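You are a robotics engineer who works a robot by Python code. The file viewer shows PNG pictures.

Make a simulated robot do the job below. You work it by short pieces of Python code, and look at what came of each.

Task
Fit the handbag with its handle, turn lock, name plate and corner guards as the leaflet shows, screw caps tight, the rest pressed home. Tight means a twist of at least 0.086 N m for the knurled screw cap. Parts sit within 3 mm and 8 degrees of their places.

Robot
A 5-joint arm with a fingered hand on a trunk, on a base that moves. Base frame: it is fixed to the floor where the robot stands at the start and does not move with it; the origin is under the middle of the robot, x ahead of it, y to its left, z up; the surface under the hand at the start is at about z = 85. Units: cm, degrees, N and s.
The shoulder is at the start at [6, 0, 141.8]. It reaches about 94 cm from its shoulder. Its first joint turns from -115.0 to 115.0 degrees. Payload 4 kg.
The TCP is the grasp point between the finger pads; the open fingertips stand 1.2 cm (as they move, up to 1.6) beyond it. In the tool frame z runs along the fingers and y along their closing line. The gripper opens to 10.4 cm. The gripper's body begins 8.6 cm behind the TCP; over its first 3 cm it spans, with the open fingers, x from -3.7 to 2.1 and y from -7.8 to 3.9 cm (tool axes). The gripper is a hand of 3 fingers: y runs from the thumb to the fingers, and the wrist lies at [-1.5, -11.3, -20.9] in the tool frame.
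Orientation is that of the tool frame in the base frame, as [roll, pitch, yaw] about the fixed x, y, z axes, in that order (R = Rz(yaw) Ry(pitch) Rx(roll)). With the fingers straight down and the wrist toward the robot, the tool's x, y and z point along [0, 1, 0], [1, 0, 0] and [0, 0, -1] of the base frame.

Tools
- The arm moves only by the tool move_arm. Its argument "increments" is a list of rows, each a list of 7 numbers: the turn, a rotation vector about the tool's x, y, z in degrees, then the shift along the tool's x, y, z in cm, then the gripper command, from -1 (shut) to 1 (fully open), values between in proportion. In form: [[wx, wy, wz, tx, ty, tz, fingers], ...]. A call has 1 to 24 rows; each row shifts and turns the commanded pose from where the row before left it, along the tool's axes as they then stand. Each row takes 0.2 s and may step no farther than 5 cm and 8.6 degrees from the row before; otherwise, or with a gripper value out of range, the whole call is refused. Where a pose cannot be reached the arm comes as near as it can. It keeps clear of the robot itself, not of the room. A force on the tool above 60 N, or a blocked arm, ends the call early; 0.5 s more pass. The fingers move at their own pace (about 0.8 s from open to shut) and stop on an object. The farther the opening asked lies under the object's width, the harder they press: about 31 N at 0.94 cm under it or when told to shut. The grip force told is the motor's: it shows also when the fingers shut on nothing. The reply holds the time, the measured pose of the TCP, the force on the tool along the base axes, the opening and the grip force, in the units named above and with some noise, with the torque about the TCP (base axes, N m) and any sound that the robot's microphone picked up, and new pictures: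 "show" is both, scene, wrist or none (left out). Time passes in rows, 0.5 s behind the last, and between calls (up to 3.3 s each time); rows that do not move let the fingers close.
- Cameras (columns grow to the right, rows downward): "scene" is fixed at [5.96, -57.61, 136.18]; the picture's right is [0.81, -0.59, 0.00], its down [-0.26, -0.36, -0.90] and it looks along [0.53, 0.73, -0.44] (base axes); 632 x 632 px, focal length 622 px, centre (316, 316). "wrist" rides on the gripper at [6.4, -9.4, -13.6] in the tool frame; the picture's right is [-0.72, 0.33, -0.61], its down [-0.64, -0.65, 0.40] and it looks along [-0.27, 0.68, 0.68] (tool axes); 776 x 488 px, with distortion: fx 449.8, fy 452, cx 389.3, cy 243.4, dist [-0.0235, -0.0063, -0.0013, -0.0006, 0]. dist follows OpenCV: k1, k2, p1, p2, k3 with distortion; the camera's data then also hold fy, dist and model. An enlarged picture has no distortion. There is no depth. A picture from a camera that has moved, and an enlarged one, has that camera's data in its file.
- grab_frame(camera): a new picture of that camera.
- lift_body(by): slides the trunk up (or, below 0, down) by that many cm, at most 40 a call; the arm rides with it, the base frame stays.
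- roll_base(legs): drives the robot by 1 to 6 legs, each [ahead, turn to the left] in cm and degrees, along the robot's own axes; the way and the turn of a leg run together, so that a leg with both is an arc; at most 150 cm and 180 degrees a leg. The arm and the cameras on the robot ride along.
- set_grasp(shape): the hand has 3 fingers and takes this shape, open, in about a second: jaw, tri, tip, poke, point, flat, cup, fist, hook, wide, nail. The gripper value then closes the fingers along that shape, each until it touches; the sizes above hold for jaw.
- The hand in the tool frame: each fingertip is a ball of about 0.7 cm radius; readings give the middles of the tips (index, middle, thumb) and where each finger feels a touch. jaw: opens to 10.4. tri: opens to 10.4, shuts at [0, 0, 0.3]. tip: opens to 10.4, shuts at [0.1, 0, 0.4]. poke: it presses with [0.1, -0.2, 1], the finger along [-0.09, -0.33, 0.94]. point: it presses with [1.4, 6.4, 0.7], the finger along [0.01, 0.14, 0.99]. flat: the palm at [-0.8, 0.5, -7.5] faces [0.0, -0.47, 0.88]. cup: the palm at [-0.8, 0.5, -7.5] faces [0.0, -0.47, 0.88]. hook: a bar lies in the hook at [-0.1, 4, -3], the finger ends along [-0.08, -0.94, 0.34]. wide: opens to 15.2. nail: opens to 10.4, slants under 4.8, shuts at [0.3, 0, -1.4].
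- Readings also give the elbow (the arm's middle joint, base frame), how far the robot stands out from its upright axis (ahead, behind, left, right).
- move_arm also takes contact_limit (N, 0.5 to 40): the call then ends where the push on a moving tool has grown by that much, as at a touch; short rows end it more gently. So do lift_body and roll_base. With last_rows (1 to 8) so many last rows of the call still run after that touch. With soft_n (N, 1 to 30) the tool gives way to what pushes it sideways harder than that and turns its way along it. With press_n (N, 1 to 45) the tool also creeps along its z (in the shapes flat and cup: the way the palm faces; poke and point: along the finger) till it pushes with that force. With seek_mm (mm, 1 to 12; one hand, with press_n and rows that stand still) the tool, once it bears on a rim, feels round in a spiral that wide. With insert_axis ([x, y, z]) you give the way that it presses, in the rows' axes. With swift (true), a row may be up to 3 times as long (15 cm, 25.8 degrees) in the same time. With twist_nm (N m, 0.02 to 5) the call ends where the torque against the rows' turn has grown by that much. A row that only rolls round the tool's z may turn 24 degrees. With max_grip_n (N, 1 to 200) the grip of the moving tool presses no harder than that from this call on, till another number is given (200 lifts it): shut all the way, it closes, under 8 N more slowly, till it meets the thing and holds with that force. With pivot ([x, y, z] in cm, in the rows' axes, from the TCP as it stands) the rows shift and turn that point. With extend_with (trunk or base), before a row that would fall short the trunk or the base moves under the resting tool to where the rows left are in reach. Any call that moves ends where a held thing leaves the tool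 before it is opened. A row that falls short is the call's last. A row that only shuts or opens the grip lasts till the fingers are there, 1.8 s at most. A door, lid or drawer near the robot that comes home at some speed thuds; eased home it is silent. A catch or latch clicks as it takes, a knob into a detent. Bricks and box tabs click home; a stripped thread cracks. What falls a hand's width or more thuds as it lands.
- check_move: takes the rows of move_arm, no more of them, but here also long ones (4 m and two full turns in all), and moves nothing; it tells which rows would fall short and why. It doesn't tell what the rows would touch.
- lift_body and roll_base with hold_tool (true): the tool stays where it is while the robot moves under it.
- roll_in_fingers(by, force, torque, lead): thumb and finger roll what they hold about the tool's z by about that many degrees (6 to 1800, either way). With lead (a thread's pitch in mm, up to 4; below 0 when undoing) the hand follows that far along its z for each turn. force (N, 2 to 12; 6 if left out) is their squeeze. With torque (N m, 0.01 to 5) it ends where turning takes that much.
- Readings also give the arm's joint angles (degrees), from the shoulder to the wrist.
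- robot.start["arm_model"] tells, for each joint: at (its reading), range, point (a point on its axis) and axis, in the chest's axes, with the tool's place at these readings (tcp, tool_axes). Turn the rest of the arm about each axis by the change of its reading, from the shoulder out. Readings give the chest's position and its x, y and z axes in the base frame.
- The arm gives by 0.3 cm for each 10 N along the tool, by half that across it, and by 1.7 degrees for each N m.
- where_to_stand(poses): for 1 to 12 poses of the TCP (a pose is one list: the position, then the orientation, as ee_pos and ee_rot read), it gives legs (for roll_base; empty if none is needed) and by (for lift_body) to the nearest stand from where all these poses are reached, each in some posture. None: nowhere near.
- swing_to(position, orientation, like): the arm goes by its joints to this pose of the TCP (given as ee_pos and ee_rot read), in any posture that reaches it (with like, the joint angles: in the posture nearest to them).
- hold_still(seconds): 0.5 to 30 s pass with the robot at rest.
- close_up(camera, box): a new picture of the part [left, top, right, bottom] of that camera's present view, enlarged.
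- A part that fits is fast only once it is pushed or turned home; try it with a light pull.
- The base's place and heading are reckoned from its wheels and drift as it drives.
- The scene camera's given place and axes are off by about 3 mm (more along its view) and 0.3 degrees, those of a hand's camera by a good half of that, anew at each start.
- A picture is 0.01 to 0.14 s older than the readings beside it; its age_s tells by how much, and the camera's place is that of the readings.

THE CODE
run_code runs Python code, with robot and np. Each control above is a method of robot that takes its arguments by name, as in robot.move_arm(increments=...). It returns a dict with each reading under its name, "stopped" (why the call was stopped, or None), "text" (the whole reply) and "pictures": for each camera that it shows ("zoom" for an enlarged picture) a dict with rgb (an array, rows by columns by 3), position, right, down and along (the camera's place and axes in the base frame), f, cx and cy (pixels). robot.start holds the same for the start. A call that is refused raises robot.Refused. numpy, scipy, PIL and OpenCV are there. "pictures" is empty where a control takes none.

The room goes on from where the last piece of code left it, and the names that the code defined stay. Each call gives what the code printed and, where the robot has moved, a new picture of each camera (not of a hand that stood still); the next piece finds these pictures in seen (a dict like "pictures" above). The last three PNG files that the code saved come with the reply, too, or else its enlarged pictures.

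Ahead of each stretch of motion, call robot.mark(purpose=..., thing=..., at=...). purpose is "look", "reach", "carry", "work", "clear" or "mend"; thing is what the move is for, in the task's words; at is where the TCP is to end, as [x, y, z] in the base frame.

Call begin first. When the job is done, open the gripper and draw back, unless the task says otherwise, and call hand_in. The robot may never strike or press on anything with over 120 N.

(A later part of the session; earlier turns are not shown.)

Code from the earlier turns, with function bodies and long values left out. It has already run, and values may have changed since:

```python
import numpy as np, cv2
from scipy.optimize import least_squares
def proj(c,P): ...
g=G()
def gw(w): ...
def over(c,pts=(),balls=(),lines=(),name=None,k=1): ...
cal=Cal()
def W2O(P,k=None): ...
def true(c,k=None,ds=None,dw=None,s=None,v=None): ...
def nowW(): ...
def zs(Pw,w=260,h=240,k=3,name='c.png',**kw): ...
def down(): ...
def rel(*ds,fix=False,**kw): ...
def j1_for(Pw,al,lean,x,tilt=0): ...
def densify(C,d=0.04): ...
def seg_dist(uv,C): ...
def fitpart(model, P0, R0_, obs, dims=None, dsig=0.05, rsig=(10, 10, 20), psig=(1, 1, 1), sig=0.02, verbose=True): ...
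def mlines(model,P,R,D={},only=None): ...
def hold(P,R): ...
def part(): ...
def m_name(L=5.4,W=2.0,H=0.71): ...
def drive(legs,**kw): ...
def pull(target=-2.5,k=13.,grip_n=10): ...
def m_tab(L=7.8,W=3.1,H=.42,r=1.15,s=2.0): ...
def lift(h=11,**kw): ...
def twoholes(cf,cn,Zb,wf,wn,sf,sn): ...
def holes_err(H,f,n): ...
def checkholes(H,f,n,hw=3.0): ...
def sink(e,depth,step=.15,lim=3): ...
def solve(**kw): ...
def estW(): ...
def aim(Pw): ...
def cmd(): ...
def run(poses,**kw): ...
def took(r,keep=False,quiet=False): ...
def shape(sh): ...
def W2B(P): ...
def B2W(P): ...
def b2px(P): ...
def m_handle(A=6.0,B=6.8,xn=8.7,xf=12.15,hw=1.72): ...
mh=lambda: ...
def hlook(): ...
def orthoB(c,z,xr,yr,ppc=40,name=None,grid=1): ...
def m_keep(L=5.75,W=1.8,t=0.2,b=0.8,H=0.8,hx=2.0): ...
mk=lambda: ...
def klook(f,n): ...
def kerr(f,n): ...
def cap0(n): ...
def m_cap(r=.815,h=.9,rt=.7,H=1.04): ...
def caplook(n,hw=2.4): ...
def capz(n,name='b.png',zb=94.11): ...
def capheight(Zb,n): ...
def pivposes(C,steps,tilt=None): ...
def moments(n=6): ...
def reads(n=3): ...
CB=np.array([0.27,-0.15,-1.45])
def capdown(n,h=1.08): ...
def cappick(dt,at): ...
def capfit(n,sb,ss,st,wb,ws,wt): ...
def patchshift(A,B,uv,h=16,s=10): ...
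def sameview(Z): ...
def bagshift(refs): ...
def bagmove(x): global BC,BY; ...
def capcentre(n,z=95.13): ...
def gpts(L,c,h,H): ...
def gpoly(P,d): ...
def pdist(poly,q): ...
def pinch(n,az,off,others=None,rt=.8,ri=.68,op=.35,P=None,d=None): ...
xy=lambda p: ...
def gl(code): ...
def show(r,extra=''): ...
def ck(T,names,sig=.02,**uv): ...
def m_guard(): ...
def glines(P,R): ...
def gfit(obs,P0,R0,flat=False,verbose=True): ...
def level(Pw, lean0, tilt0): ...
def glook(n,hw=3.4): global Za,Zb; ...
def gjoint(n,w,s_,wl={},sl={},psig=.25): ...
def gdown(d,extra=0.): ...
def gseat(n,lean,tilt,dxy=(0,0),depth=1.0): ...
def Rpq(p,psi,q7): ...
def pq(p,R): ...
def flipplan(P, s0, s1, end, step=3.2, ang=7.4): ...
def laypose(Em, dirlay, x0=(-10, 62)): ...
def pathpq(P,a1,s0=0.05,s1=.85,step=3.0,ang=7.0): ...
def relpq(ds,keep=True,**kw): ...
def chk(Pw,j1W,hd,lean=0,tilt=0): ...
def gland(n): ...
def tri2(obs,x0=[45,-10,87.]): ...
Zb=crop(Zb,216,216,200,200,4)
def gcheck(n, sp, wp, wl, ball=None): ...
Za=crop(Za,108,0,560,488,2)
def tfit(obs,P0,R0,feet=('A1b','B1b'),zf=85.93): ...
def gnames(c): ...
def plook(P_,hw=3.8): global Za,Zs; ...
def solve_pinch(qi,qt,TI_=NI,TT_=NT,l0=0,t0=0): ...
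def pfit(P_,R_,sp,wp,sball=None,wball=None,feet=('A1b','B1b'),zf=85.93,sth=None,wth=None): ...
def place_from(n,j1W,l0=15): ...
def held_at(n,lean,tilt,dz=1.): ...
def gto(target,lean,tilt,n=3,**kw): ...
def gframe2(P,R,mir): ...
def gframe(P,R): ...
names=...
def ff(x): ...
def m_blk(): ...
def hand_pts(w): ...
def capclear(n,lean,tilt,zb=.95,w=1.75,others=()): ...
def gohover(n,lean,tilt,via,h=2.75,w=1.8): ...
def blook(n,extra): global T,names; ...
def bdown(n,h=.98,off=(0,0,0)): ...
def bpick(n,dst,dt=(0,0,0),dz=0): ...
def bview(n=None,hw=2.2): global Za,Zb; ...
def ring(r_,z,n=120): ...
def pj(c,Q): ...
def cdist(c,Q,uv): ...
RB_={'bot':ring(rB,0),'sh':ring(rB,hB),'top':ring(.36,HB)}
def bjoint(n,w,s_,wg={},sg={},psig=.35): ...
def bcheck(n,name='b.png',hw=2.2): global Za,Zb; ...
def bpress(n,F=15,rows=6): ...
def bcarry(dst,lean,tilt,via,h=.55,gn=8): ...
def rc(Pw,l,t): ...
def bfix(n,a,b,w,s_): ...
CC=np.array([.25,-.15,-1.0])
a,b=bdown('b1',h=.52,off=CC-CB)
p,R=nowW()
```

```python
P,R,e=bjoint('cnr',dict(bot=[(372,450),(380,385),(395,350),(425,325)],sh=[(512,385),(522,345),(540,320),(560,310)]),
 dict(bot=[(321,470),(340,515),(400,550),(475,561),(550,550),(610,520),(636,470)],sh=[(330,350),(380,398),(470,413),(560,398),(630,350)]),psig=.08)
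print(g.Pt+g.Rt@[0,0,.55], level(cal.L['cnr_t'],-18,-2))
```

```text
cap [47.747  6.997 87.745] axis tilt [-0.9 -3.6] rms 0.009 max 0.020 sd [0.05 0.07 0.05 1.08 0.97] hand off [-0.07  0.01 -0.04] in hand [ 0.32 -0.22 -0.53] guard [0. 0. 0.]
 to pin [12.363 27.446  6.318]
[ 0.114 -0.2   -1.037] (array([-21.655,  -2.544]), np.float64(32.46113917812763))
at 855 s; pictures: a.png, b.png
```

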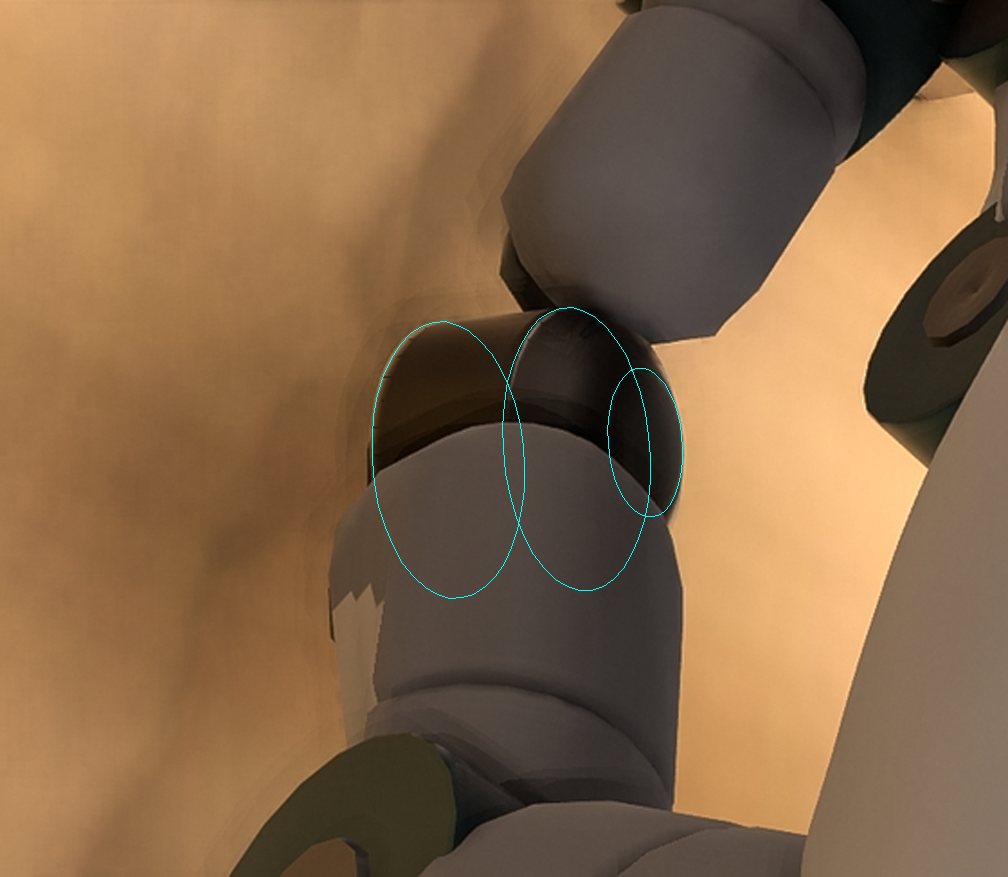

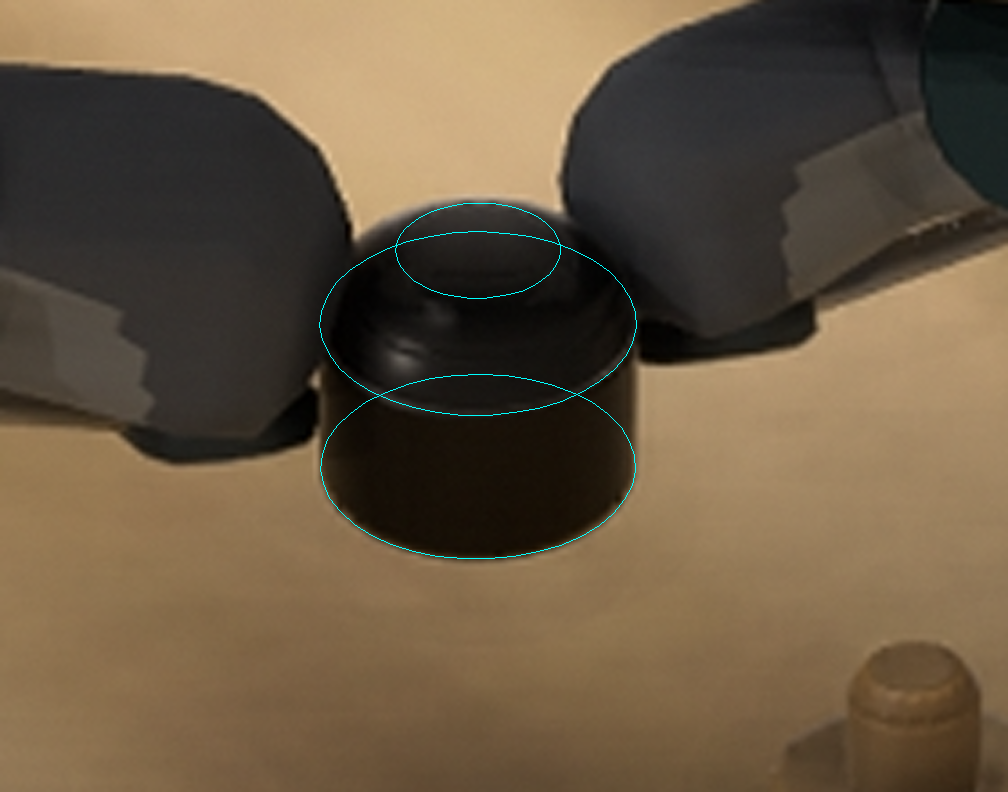

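```python
g.hoff=np.zeros(3)
bcarry('cnr',-21,-2.5,via=[[53,21,96.5]],h=.6,gn=7)
```

```text
t 857.6 odo [57.49 39.37 94.44] W [60.44 34.04 94.44] azW 11.7 lean -20.8 tilt -2.6 F [-1.7, 0.5, 0.3] M [0.01, -0.01, -0.01] w 0.95 gf 3.8  
    touch: [[0.07, 0.57, -1.01], -, [0.22, -0.67, -1.34]]
    joints allow a turn about the tool's z of: [0.0, 0.0]
[[0.27, 1.12, -1.42], [-0.88, -0.24, -5.38], [0.31, -1.39, -1.5]] [[0.07, 0.57, -1.01], None, [0.22, -0.67, -1.34]] [-77.0, 42.2, 0.0, 106.9, 0.0, -13.2, -30.8]
at 858 s; pictures: scene, wrist, a.png, b.png
```

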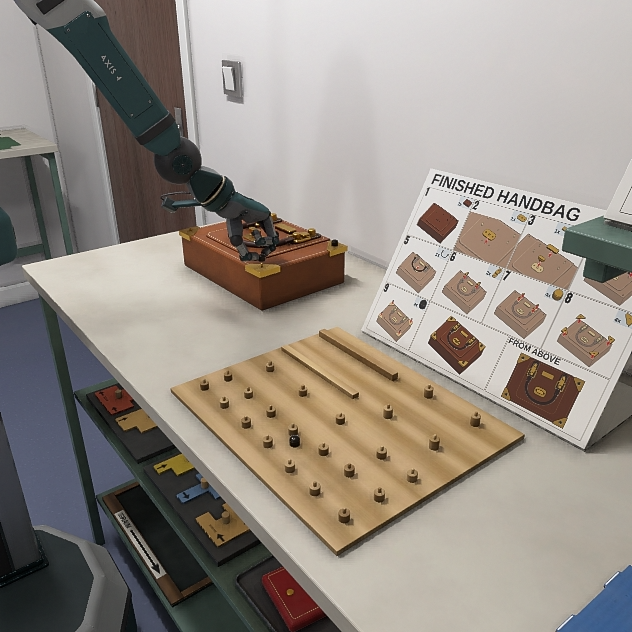

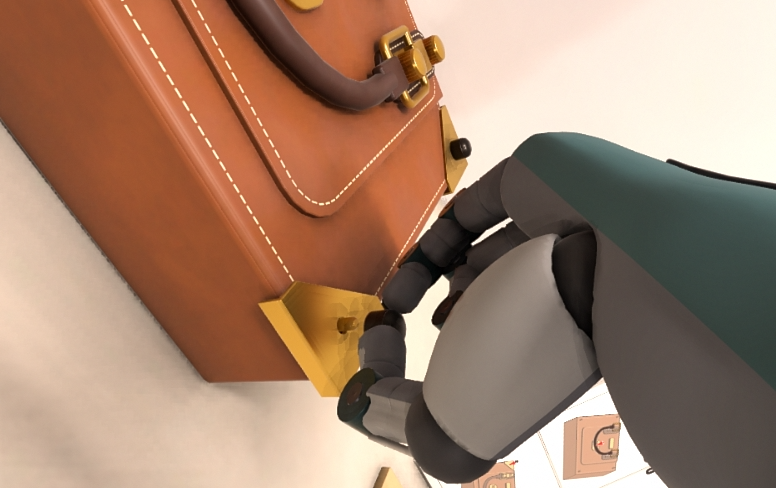

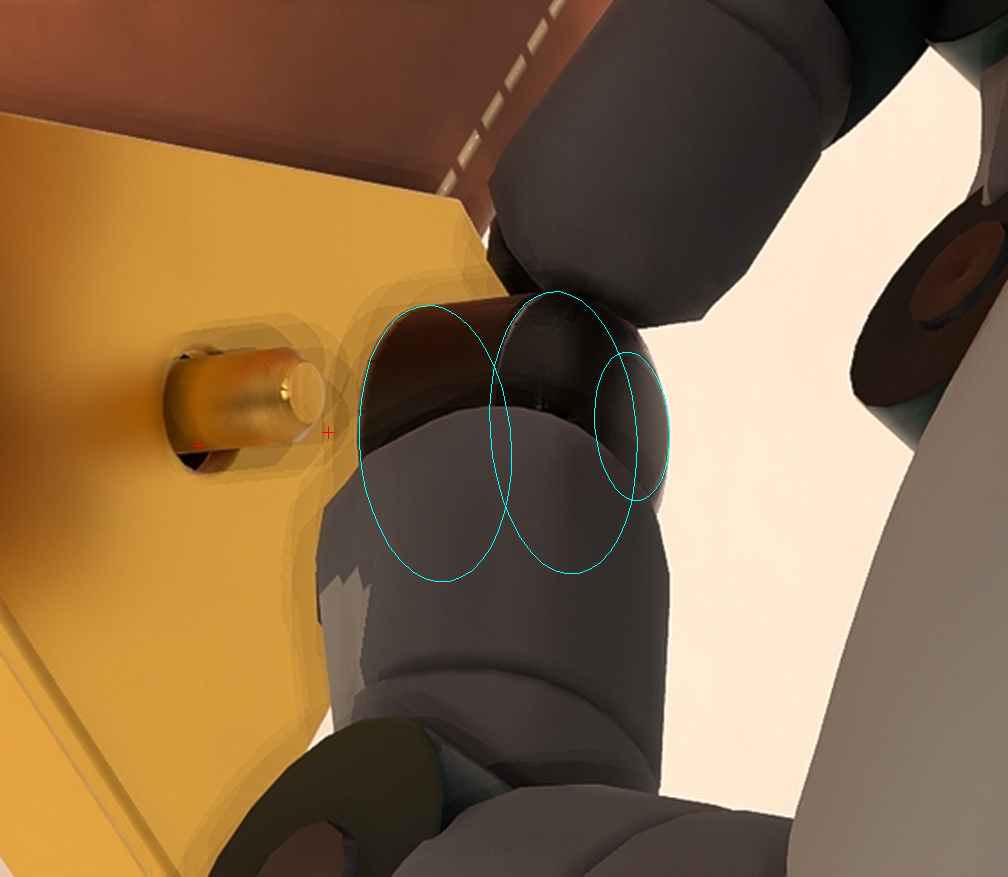

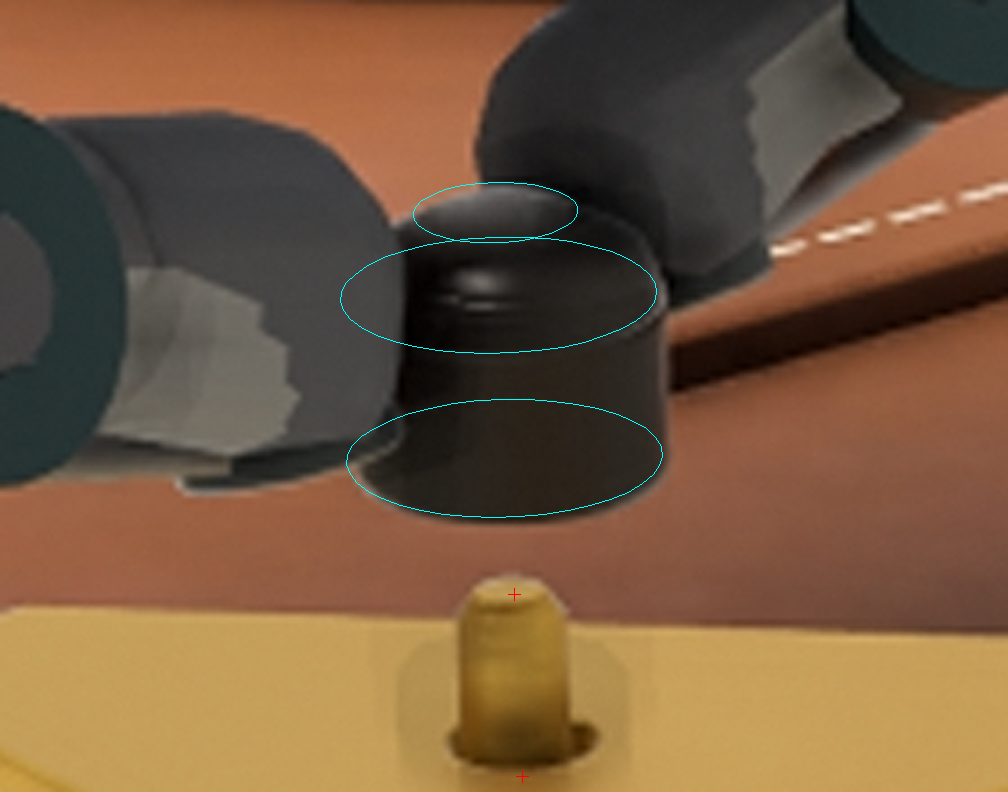

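```python
P,R,e=bjoint('cnr',dict(bot=[(358,440),(364,380),(380,335),(410,307)],sh=[(497,375),(507,330),(525,303),(545,293)]),
 dict(bot=[(357,470),(390,503),(450,519),(510,524),(580,516),(640,495),(666,465)],sh=[(665,303)]),
 wg=dict(t=(306,391),A2=(458,200)),sg=dict(t=(513,592)))
print(g.Pt+g.Rt@[0,0,.55], level(cal.L['cnr_t'],g.lean,g.tilt))
```

```text
cap [59.964 34.163 94.812] axis tilt [ 0.3 -2.2] rms 0.006 max 0.013 sd [0.03 0.03 0.02 1.17 1.52] hand off [-0.08 -0.22  0.08] in hand [ 0.34 -0.22 -0.52] guard [-0.01 -0.   -0.35]
 to pin [ 0.146  0.279 -0.75 ]
[ 0.125 -0.194 -1.026] (array([-23.152,  -2.52 ]), np.float64(33.944929661325176))
at 858 s; pictures: a.png, b.png
```

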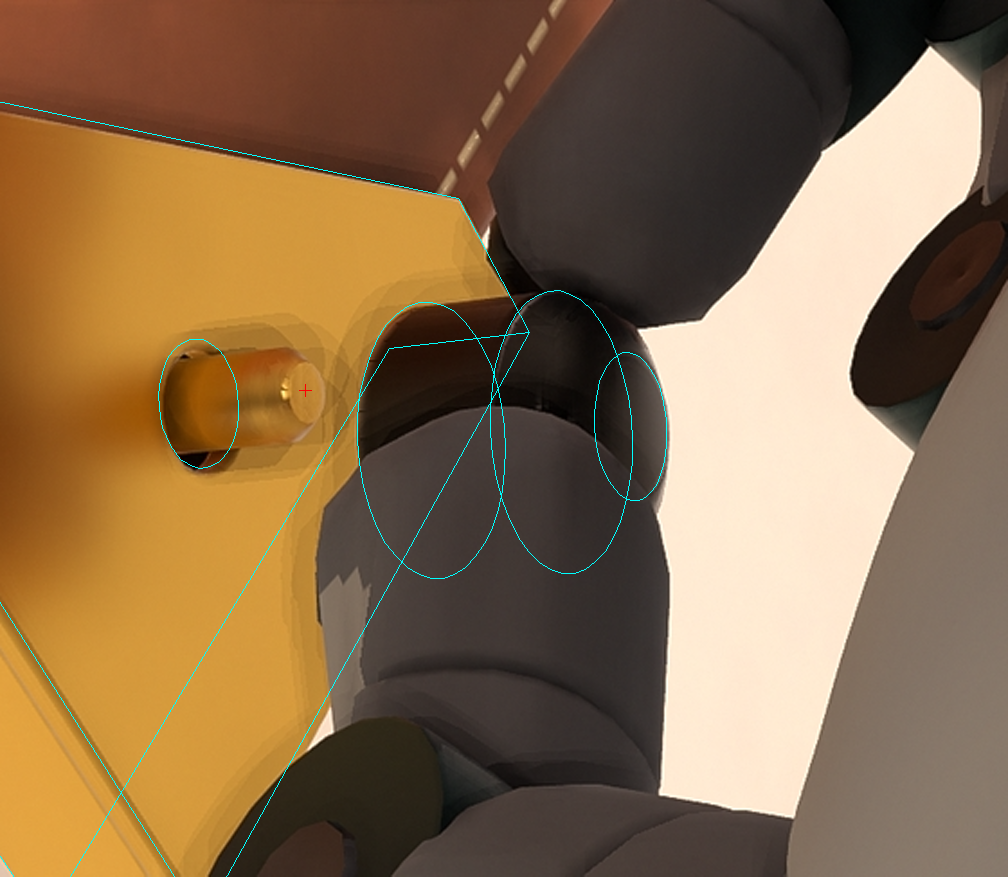

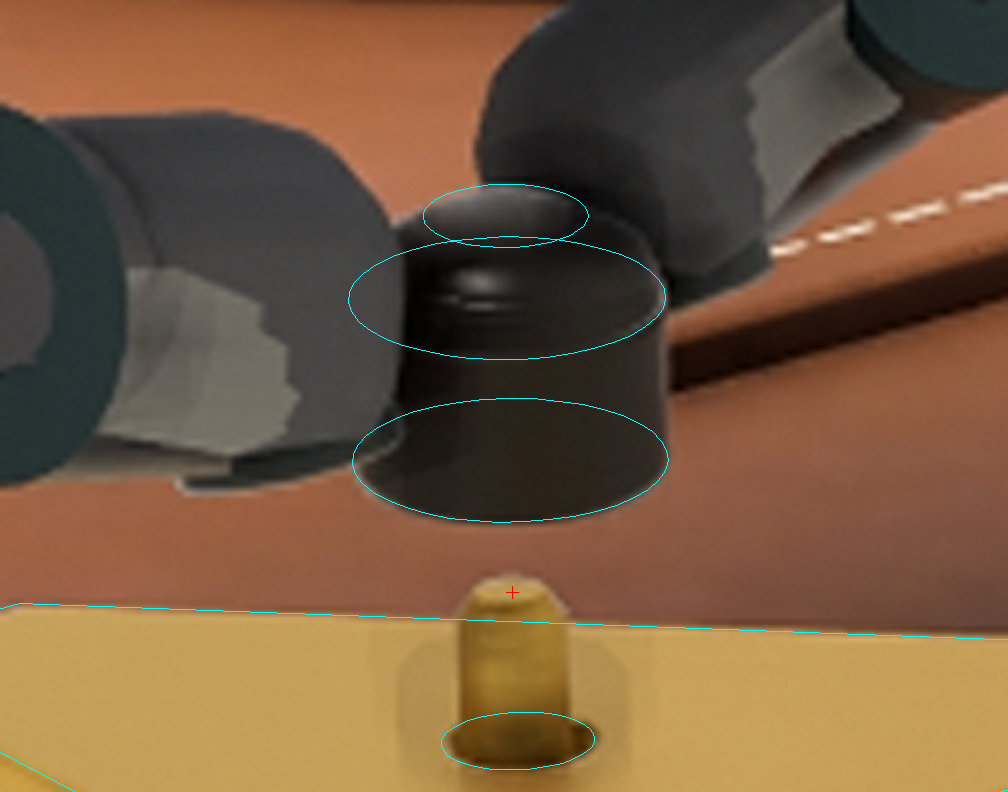

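```python
r=gto(cal.L['cnr_t']+[0,0,.2],-22.3,-2.5,contact_limit=2.5); print(r['fingertips'],r.get('touch')); bview('cnr')
```

```text
t 858.6 odo [57.61 39.74 93.68] W [60.59 34.4  93.68] azW 13.3 lean -22.3 tilt -2.7 F [-0.1, -0.5, 0.1] M [0.02, -0.01, 0.01] w 0.88 gf 2.7  
    touch: [[0.1, 0.58, -0.89], -, [0.08, -0.75, -1.05]]
    joints allow a turn about the tool's z of: [0.0, 0.0]
[[0.28, 1.05, -1.28], [-0.88, -0.24, -5.38], [0.31, -1.39, -1.5]] [[0.1, 0.58, -0.89], None, [0.08, -0.75, -1.05]]
at 859 s; pictures: scene, wrist, a.png, b.png
```

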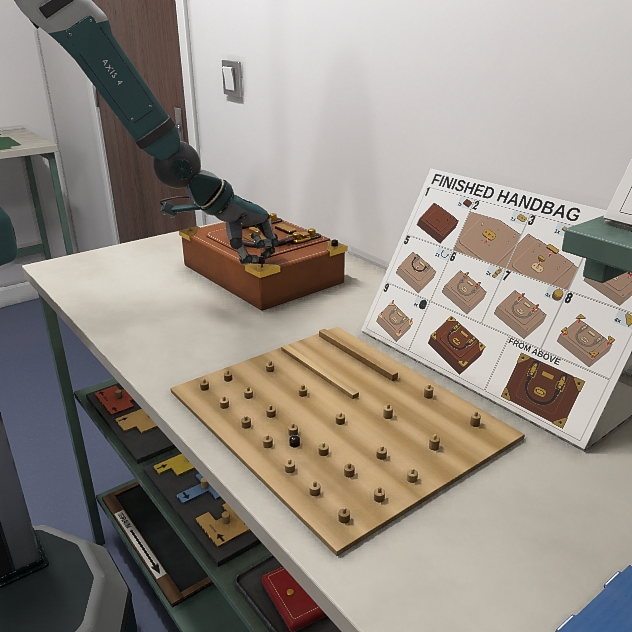

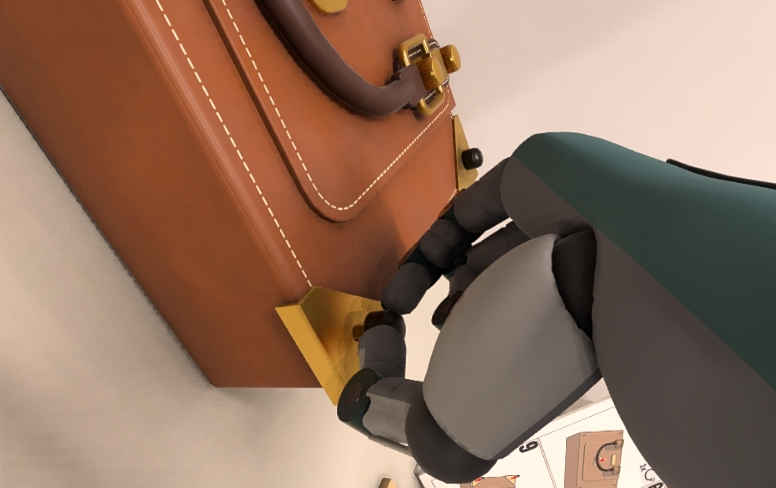

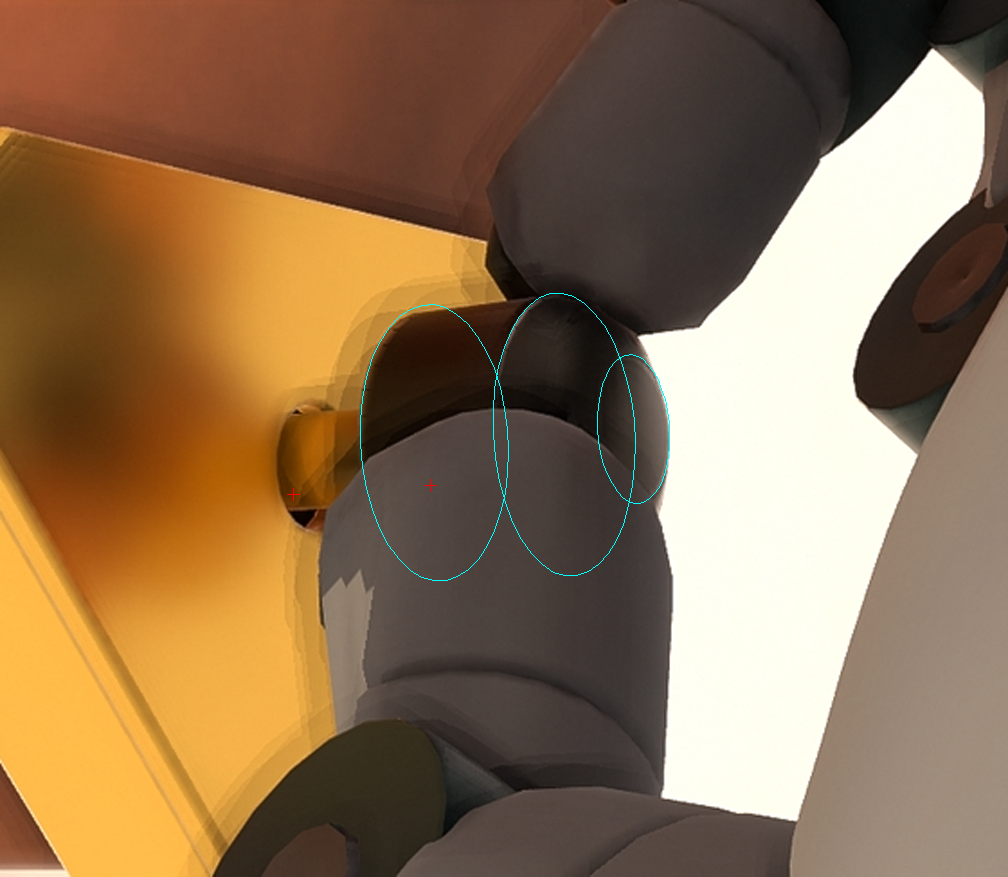

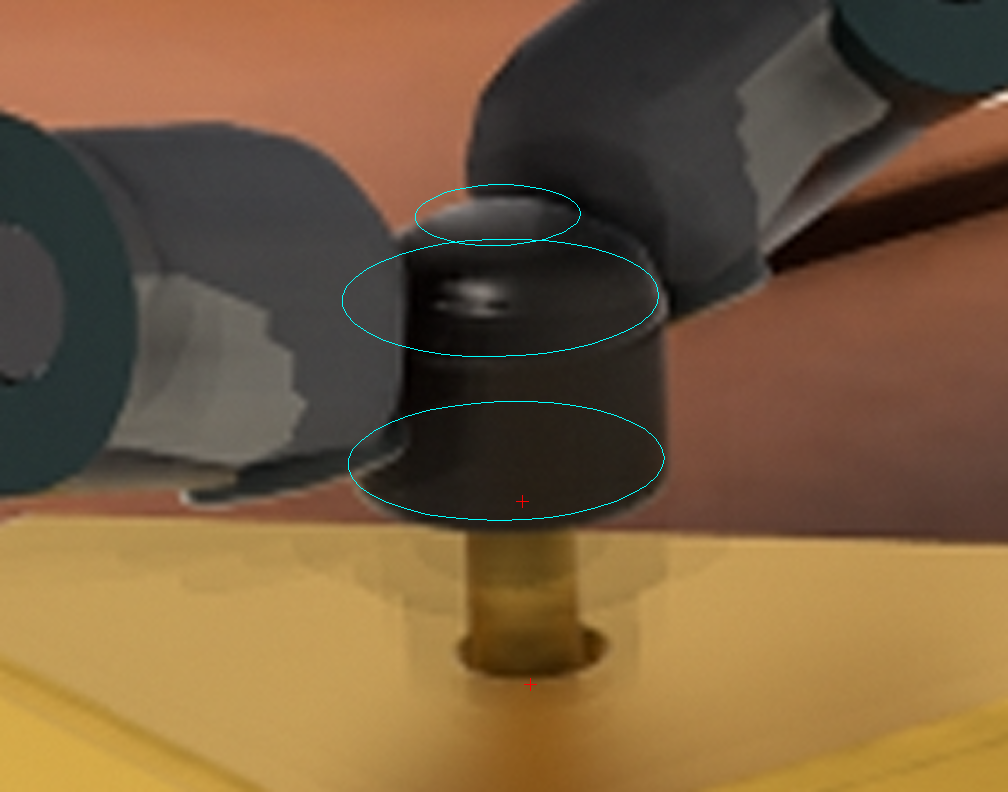

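```python
def lat(n,dw,ds):
    # world xy shift that moves the cap by dw px across the pin's direction in the wrist view (+ = down) and ds px to the right in the scene view
    cw,cs=true(Za),true(Zb); P=cal.L[n+'_t']; ax=proj(cw,P+[0,0,.1])-proj(cw,P); ax/=np.linalg.norm(ax); nrm=np.array([-ax[1],ax[0]]); nrm*=np.sign(nrm[1])
    J=np.array([[ (proj(cw,P+d)-proj(cw,P))@nrm/.05 for d in ([.05,0,0],[0,.05,0])],[ (proj(cs,P+d)-proj(cs,P))[0]/.05 for d in ([.05,0,0],[0,.05,0])]])
    print(J.round(0),ax.round(3)); return np.linalg.solve(J,[dw,ds])
d=lat('cnr',9,9); print(d)
g.hoff=np.zeros(3)
if np.linalg.norm(d)<.15:
    r=rel([d[0],d[1],0],*[[0,0,-.13]]*7,grip=-1,max_grip_n=7,contact_limit=2.5); print(r['stopped'],r['fingertips'],r.get('touch')); bcheck('cnr')
```

```text
[[-115. -163.]
 [ 195. -119.]] [ 0.998 -0.069]
[ 0.009 -0.061]
t 861.0 odo [57.62 39.56 93.12] W [60.59 34.22 93.12] azW 13.3 lean -22.3 tilt -2.7 F [0.6, 0.5, -0.1] M [0.0, 0.0, 0.01] w 0.86 gf 4.4 STOP: stopped in row 8: the force on the tool changed by as much as was asked; the commanded pose now lies on the row's line, as far along as the tool got 
    touch: [[0.06, 0.66, -0.94], -, [0.06, -0.75, -1.05]]
    joints allow a turn about the tool's z of: [0.0, 0.0]
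    stopped in row 8: the force on the tool changed by as much as was asked; the commanded pose now lies on the row's line, as far along as the tool got
stopped in row 8: the force on the tool changed by as much as was asked; the commanded pose now lies on the row's line, as far along as the tool got [[0.28, 1.05, -1.28], [-0.93, -0.3, -5.55], [0.21, -1.45, -1.53]] [[0.06, 0.66, -0.94], None, [0.06, -0.75, -1.05]]
at 861 s; pictures: scene, wrist, a.png, b.png
```

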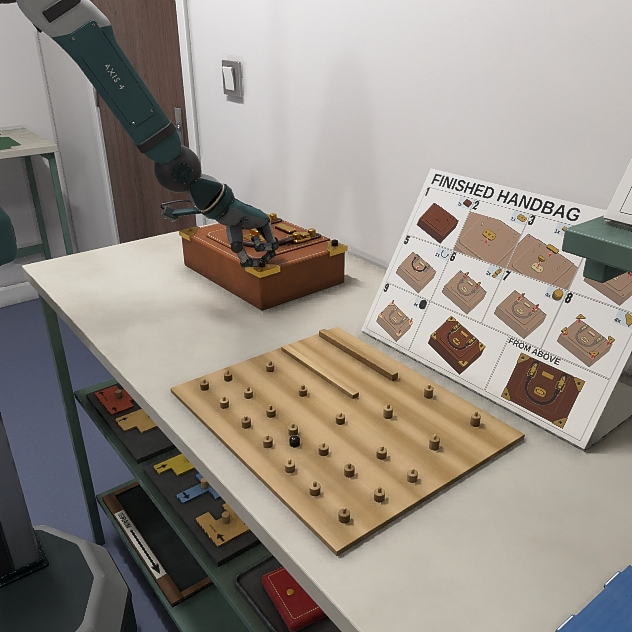

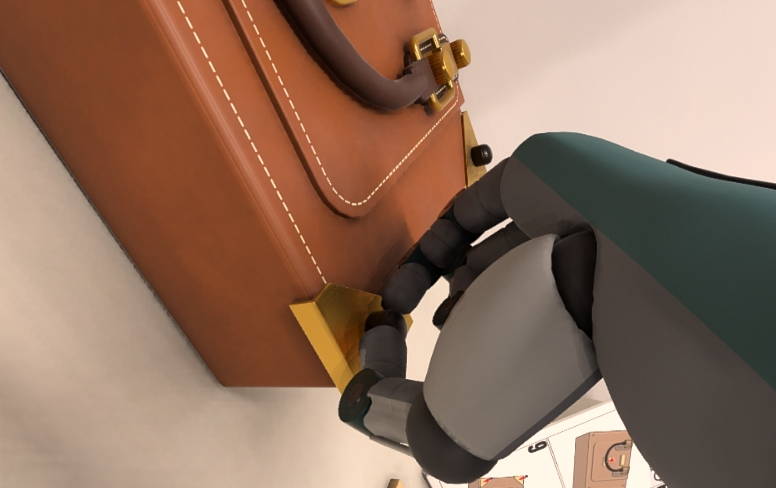

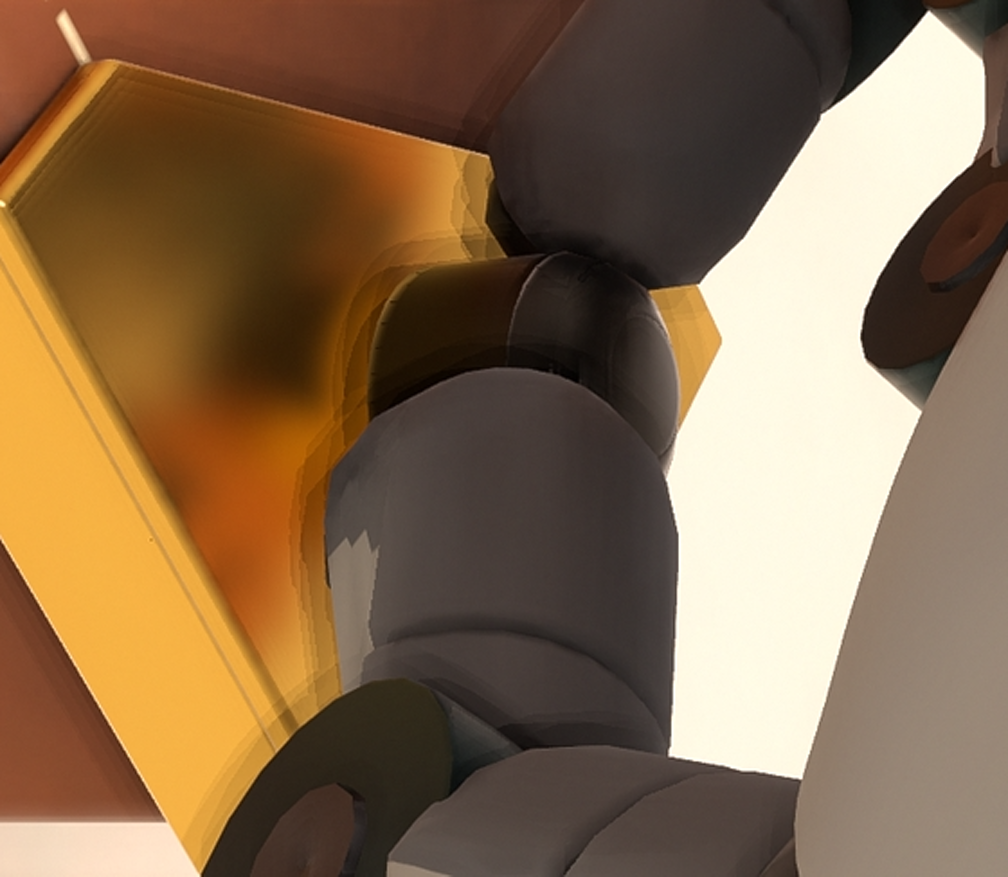

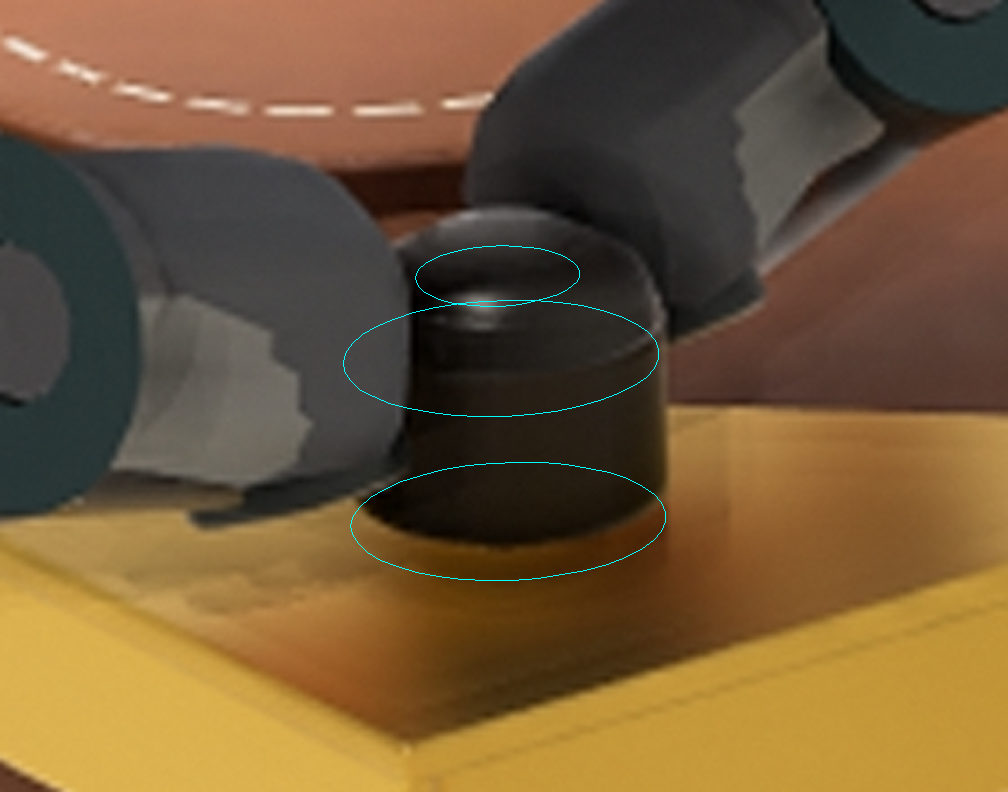

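```python
robot.mark(purpose='work',thing='push-on cap',at=[float(v) for v in W2O(nowW()[0]-[0,0,.2])])
bpress('cnr')
```

```text
t 862.4 odo [57.54 39.63 92.82] W [60.51 34.29 92.82] azW 13.4 lean -22.3 tilt -3.0 F [-5.0, 0.6, 15.2] M [0.09, -0.06, -0.08] w 0.83 gf 20.1  
    mean force: [-3.1, -0.04, 11.0]
    touch: [[0.52, 0.49, -0.83], -, [-0.1, -0.76, -0.89]]
    joints allow a turn about the tool's z of: [0.0, 0.0]
    heard: snap
[[0.75, 0.88, -1.37], [-0.85, -0.12, -5.81], [0.07, -1.3, -1.53]] [[0.52, 0.49, -0.83], None, [-0.1, -0.76, -0.89]]
['heard: snap']
at 862 s; pictures: scene, wrist, a.png, b.png
```

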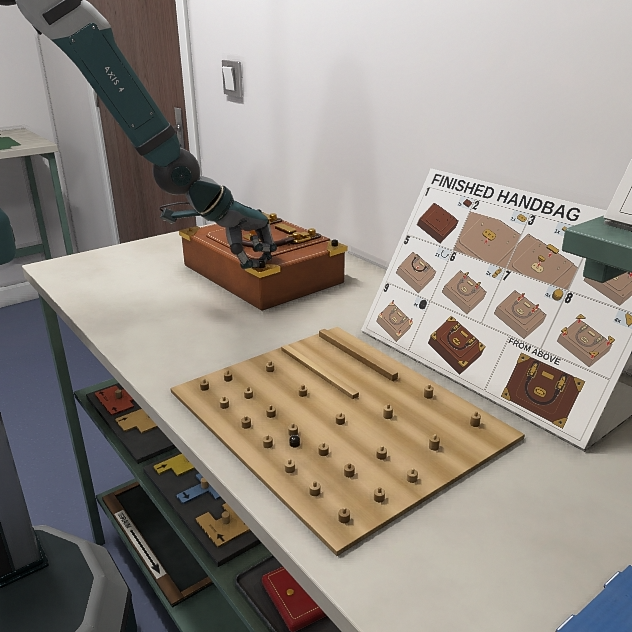

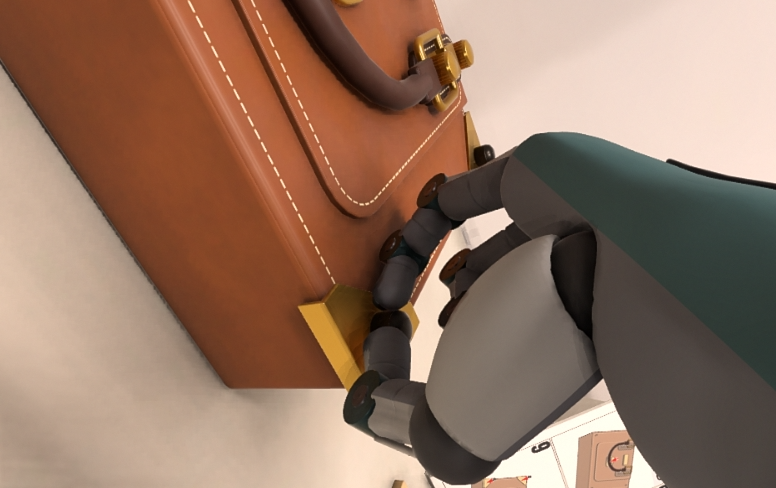

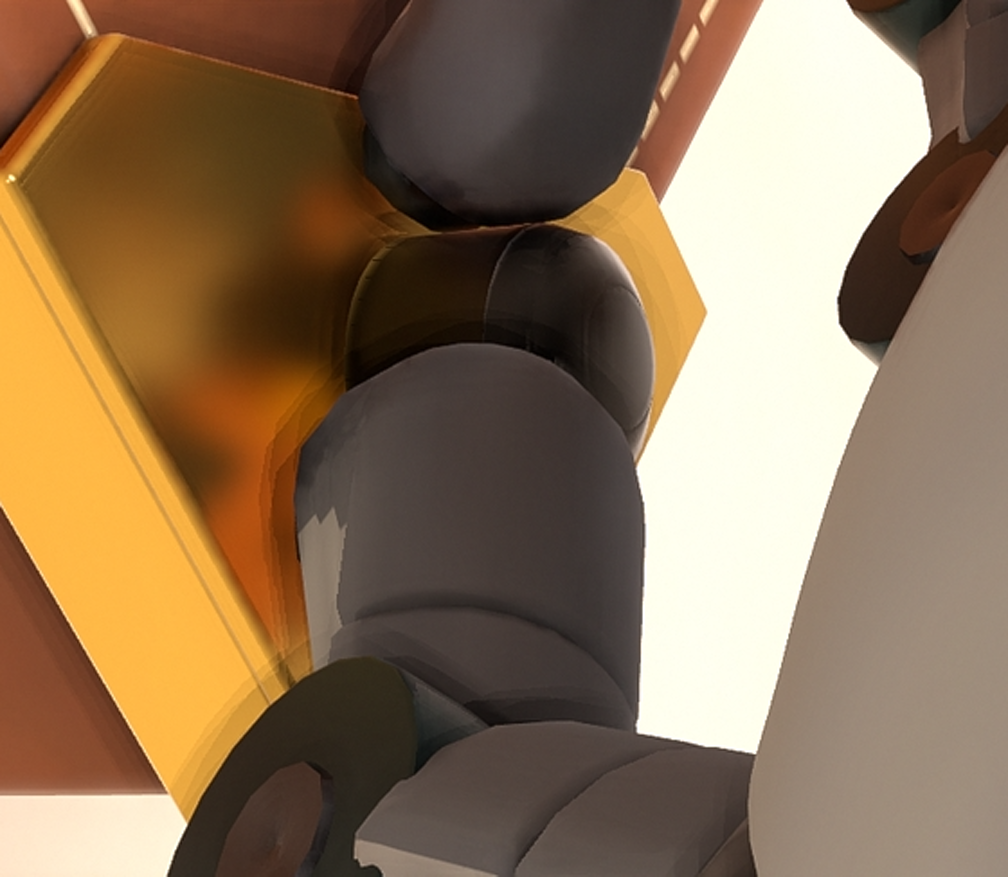

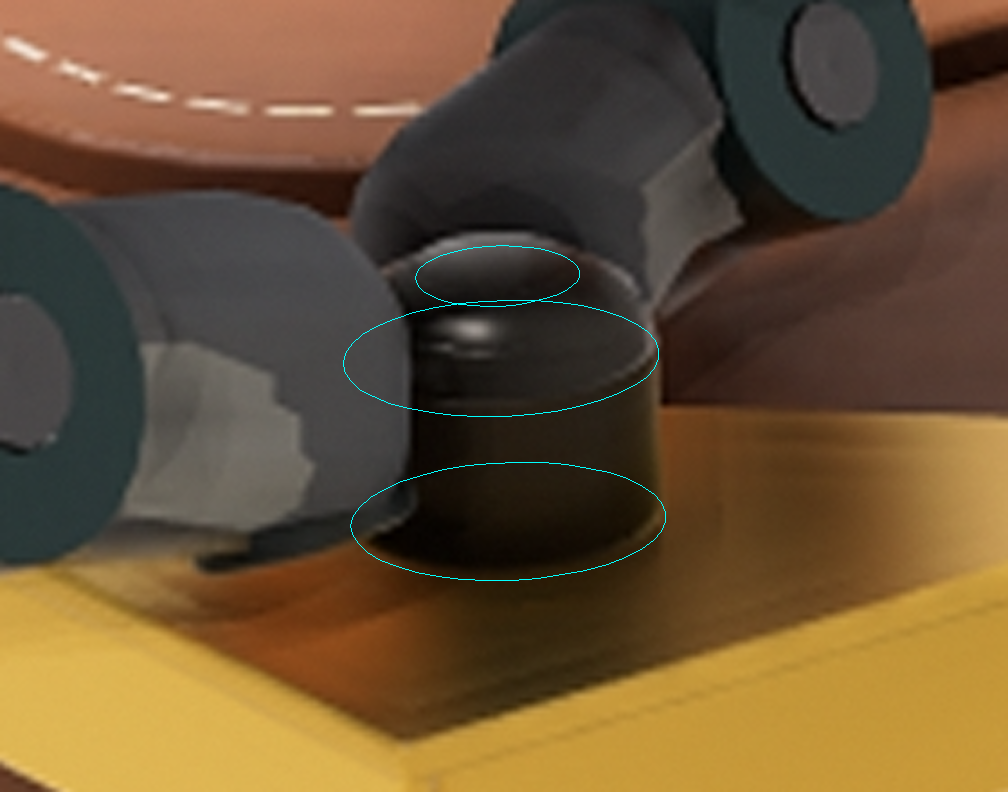

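```python
print(pull(target=-2.0,k=16.,grip_n=10)); bcheck('cnr')
```

```text
t 863.4 odo [57.6  39.77 92.94] W [60.59 34.43 92.94] azW 13.8 lean -22.2 tilt -2.4 F [-0.5, 6.1, -4.1] M [-0.09, 0.04, 0.07] w 0.77 gf 10.2  
    mean force: [-0.7, 6.94, -4.64]
    touch: [[-0.13, 0.58, -0.84], -, [-0.04, -0.8, -0.7]]
    joints allow a turn about the tool's z of: [0.0, 0.0]
True
at 863 s; pictures: scene, wrist, a.png, b.png
```

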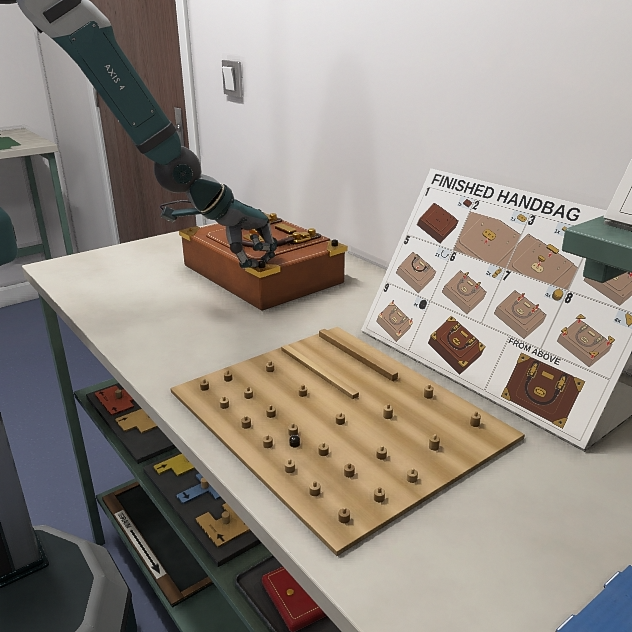

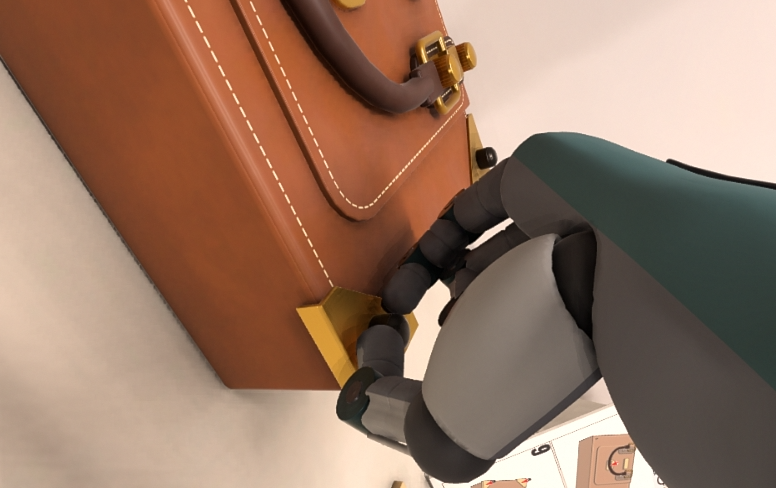

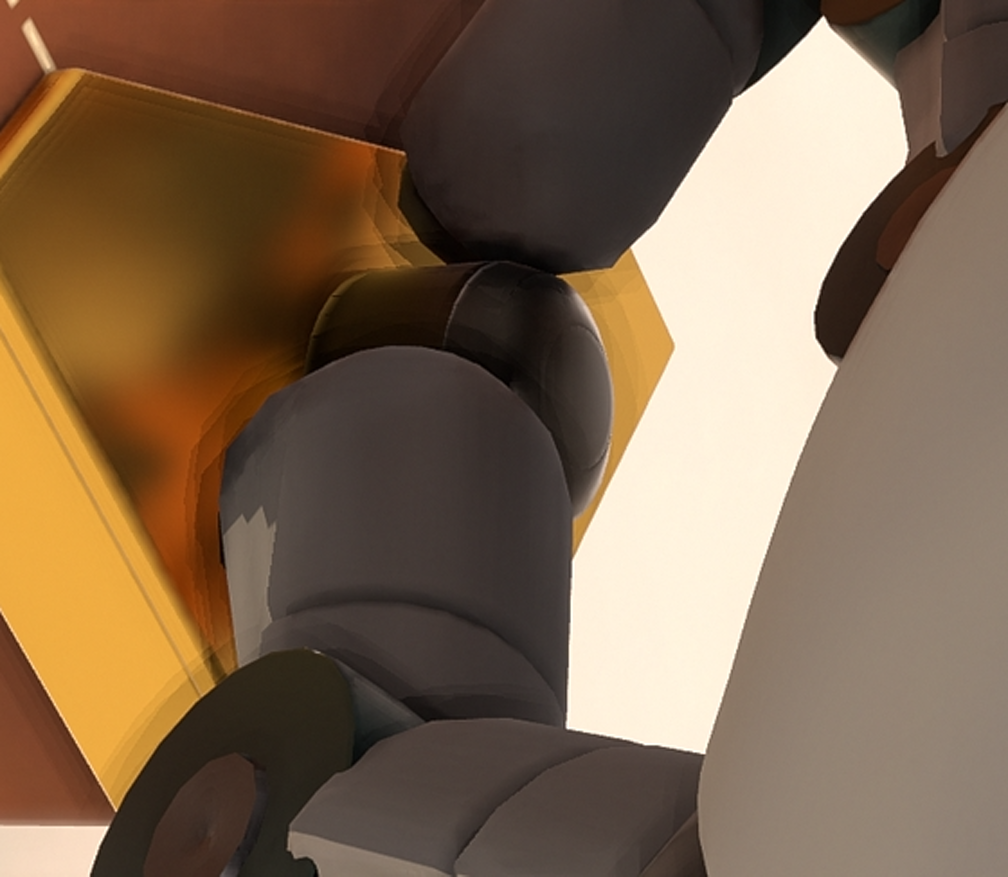

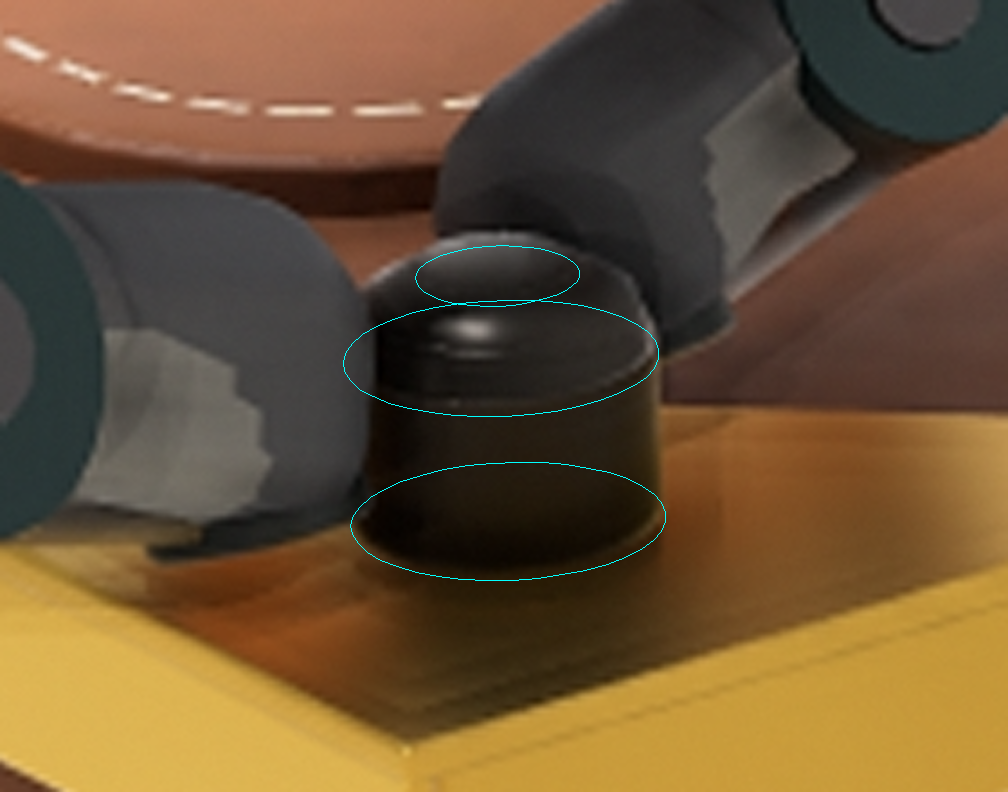

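```python
p=nowW()[0]
robot.mark(purpose='clear',thing='push-on cap',at=[float(v) for v in W2O(p+[0,0,3.5])])
r=rel([0,0,0],[0,0,0],grip=gw(1.8)); print(r['fingertips'],r.get('touch'))
r=gohover('b3',20,-3,via=[(p+[0,0,3.8],g.lean,g.tilt),([51,16,96],0,-2)],h=2.95)
print(r['joint angles'])
a,b=blook('b3',['p1','p2','p3','pa','pb','pc','pd','pe','pf','pg','ph','p_knob','pm']); print(names)
```

```text
t 865.8 odo [57.62 39.76 92.94] W [60.61 34.42 92.94] azW 13.8 lean -22.2 tilt -2.4 F [-0.3, -0.3, 0.2] M [0.02, 0.0, -0.01] w 1.82 gf 0.0  
    mean force: [-0.18, -0.12, 0.32]
    joints allow a turn about the tool's z of: [0.0, 0.0]
[[0.2, 1.7, -1.3], [-0.9, -0.35, -4.77], [0.27, -1.74, -1.5]] None
18
t 869.9 odo [41.82 -0.3  87.53] W [41.44 -4.15 87.53] azW -78.3 lean 20.2 tilt -2.9 F [-0.6, 0.0, -0.5] M [-0.01, 0.01, 0.0] w 1.83 gf 0.0  
    joints allow a turn about the tool's z of: [0.0, 0.0]
[-34.6, 56.7, 0.0, 94.7, 0.0, -15.5, 29.7]
['p3', 'pb', 'pc', 'pd', 'pe', 'pf', 'pg', 'ph', 'p_knob', 'pm']
at 870 s; pictures: scene, wrist, c.png, a.png, b.png
```

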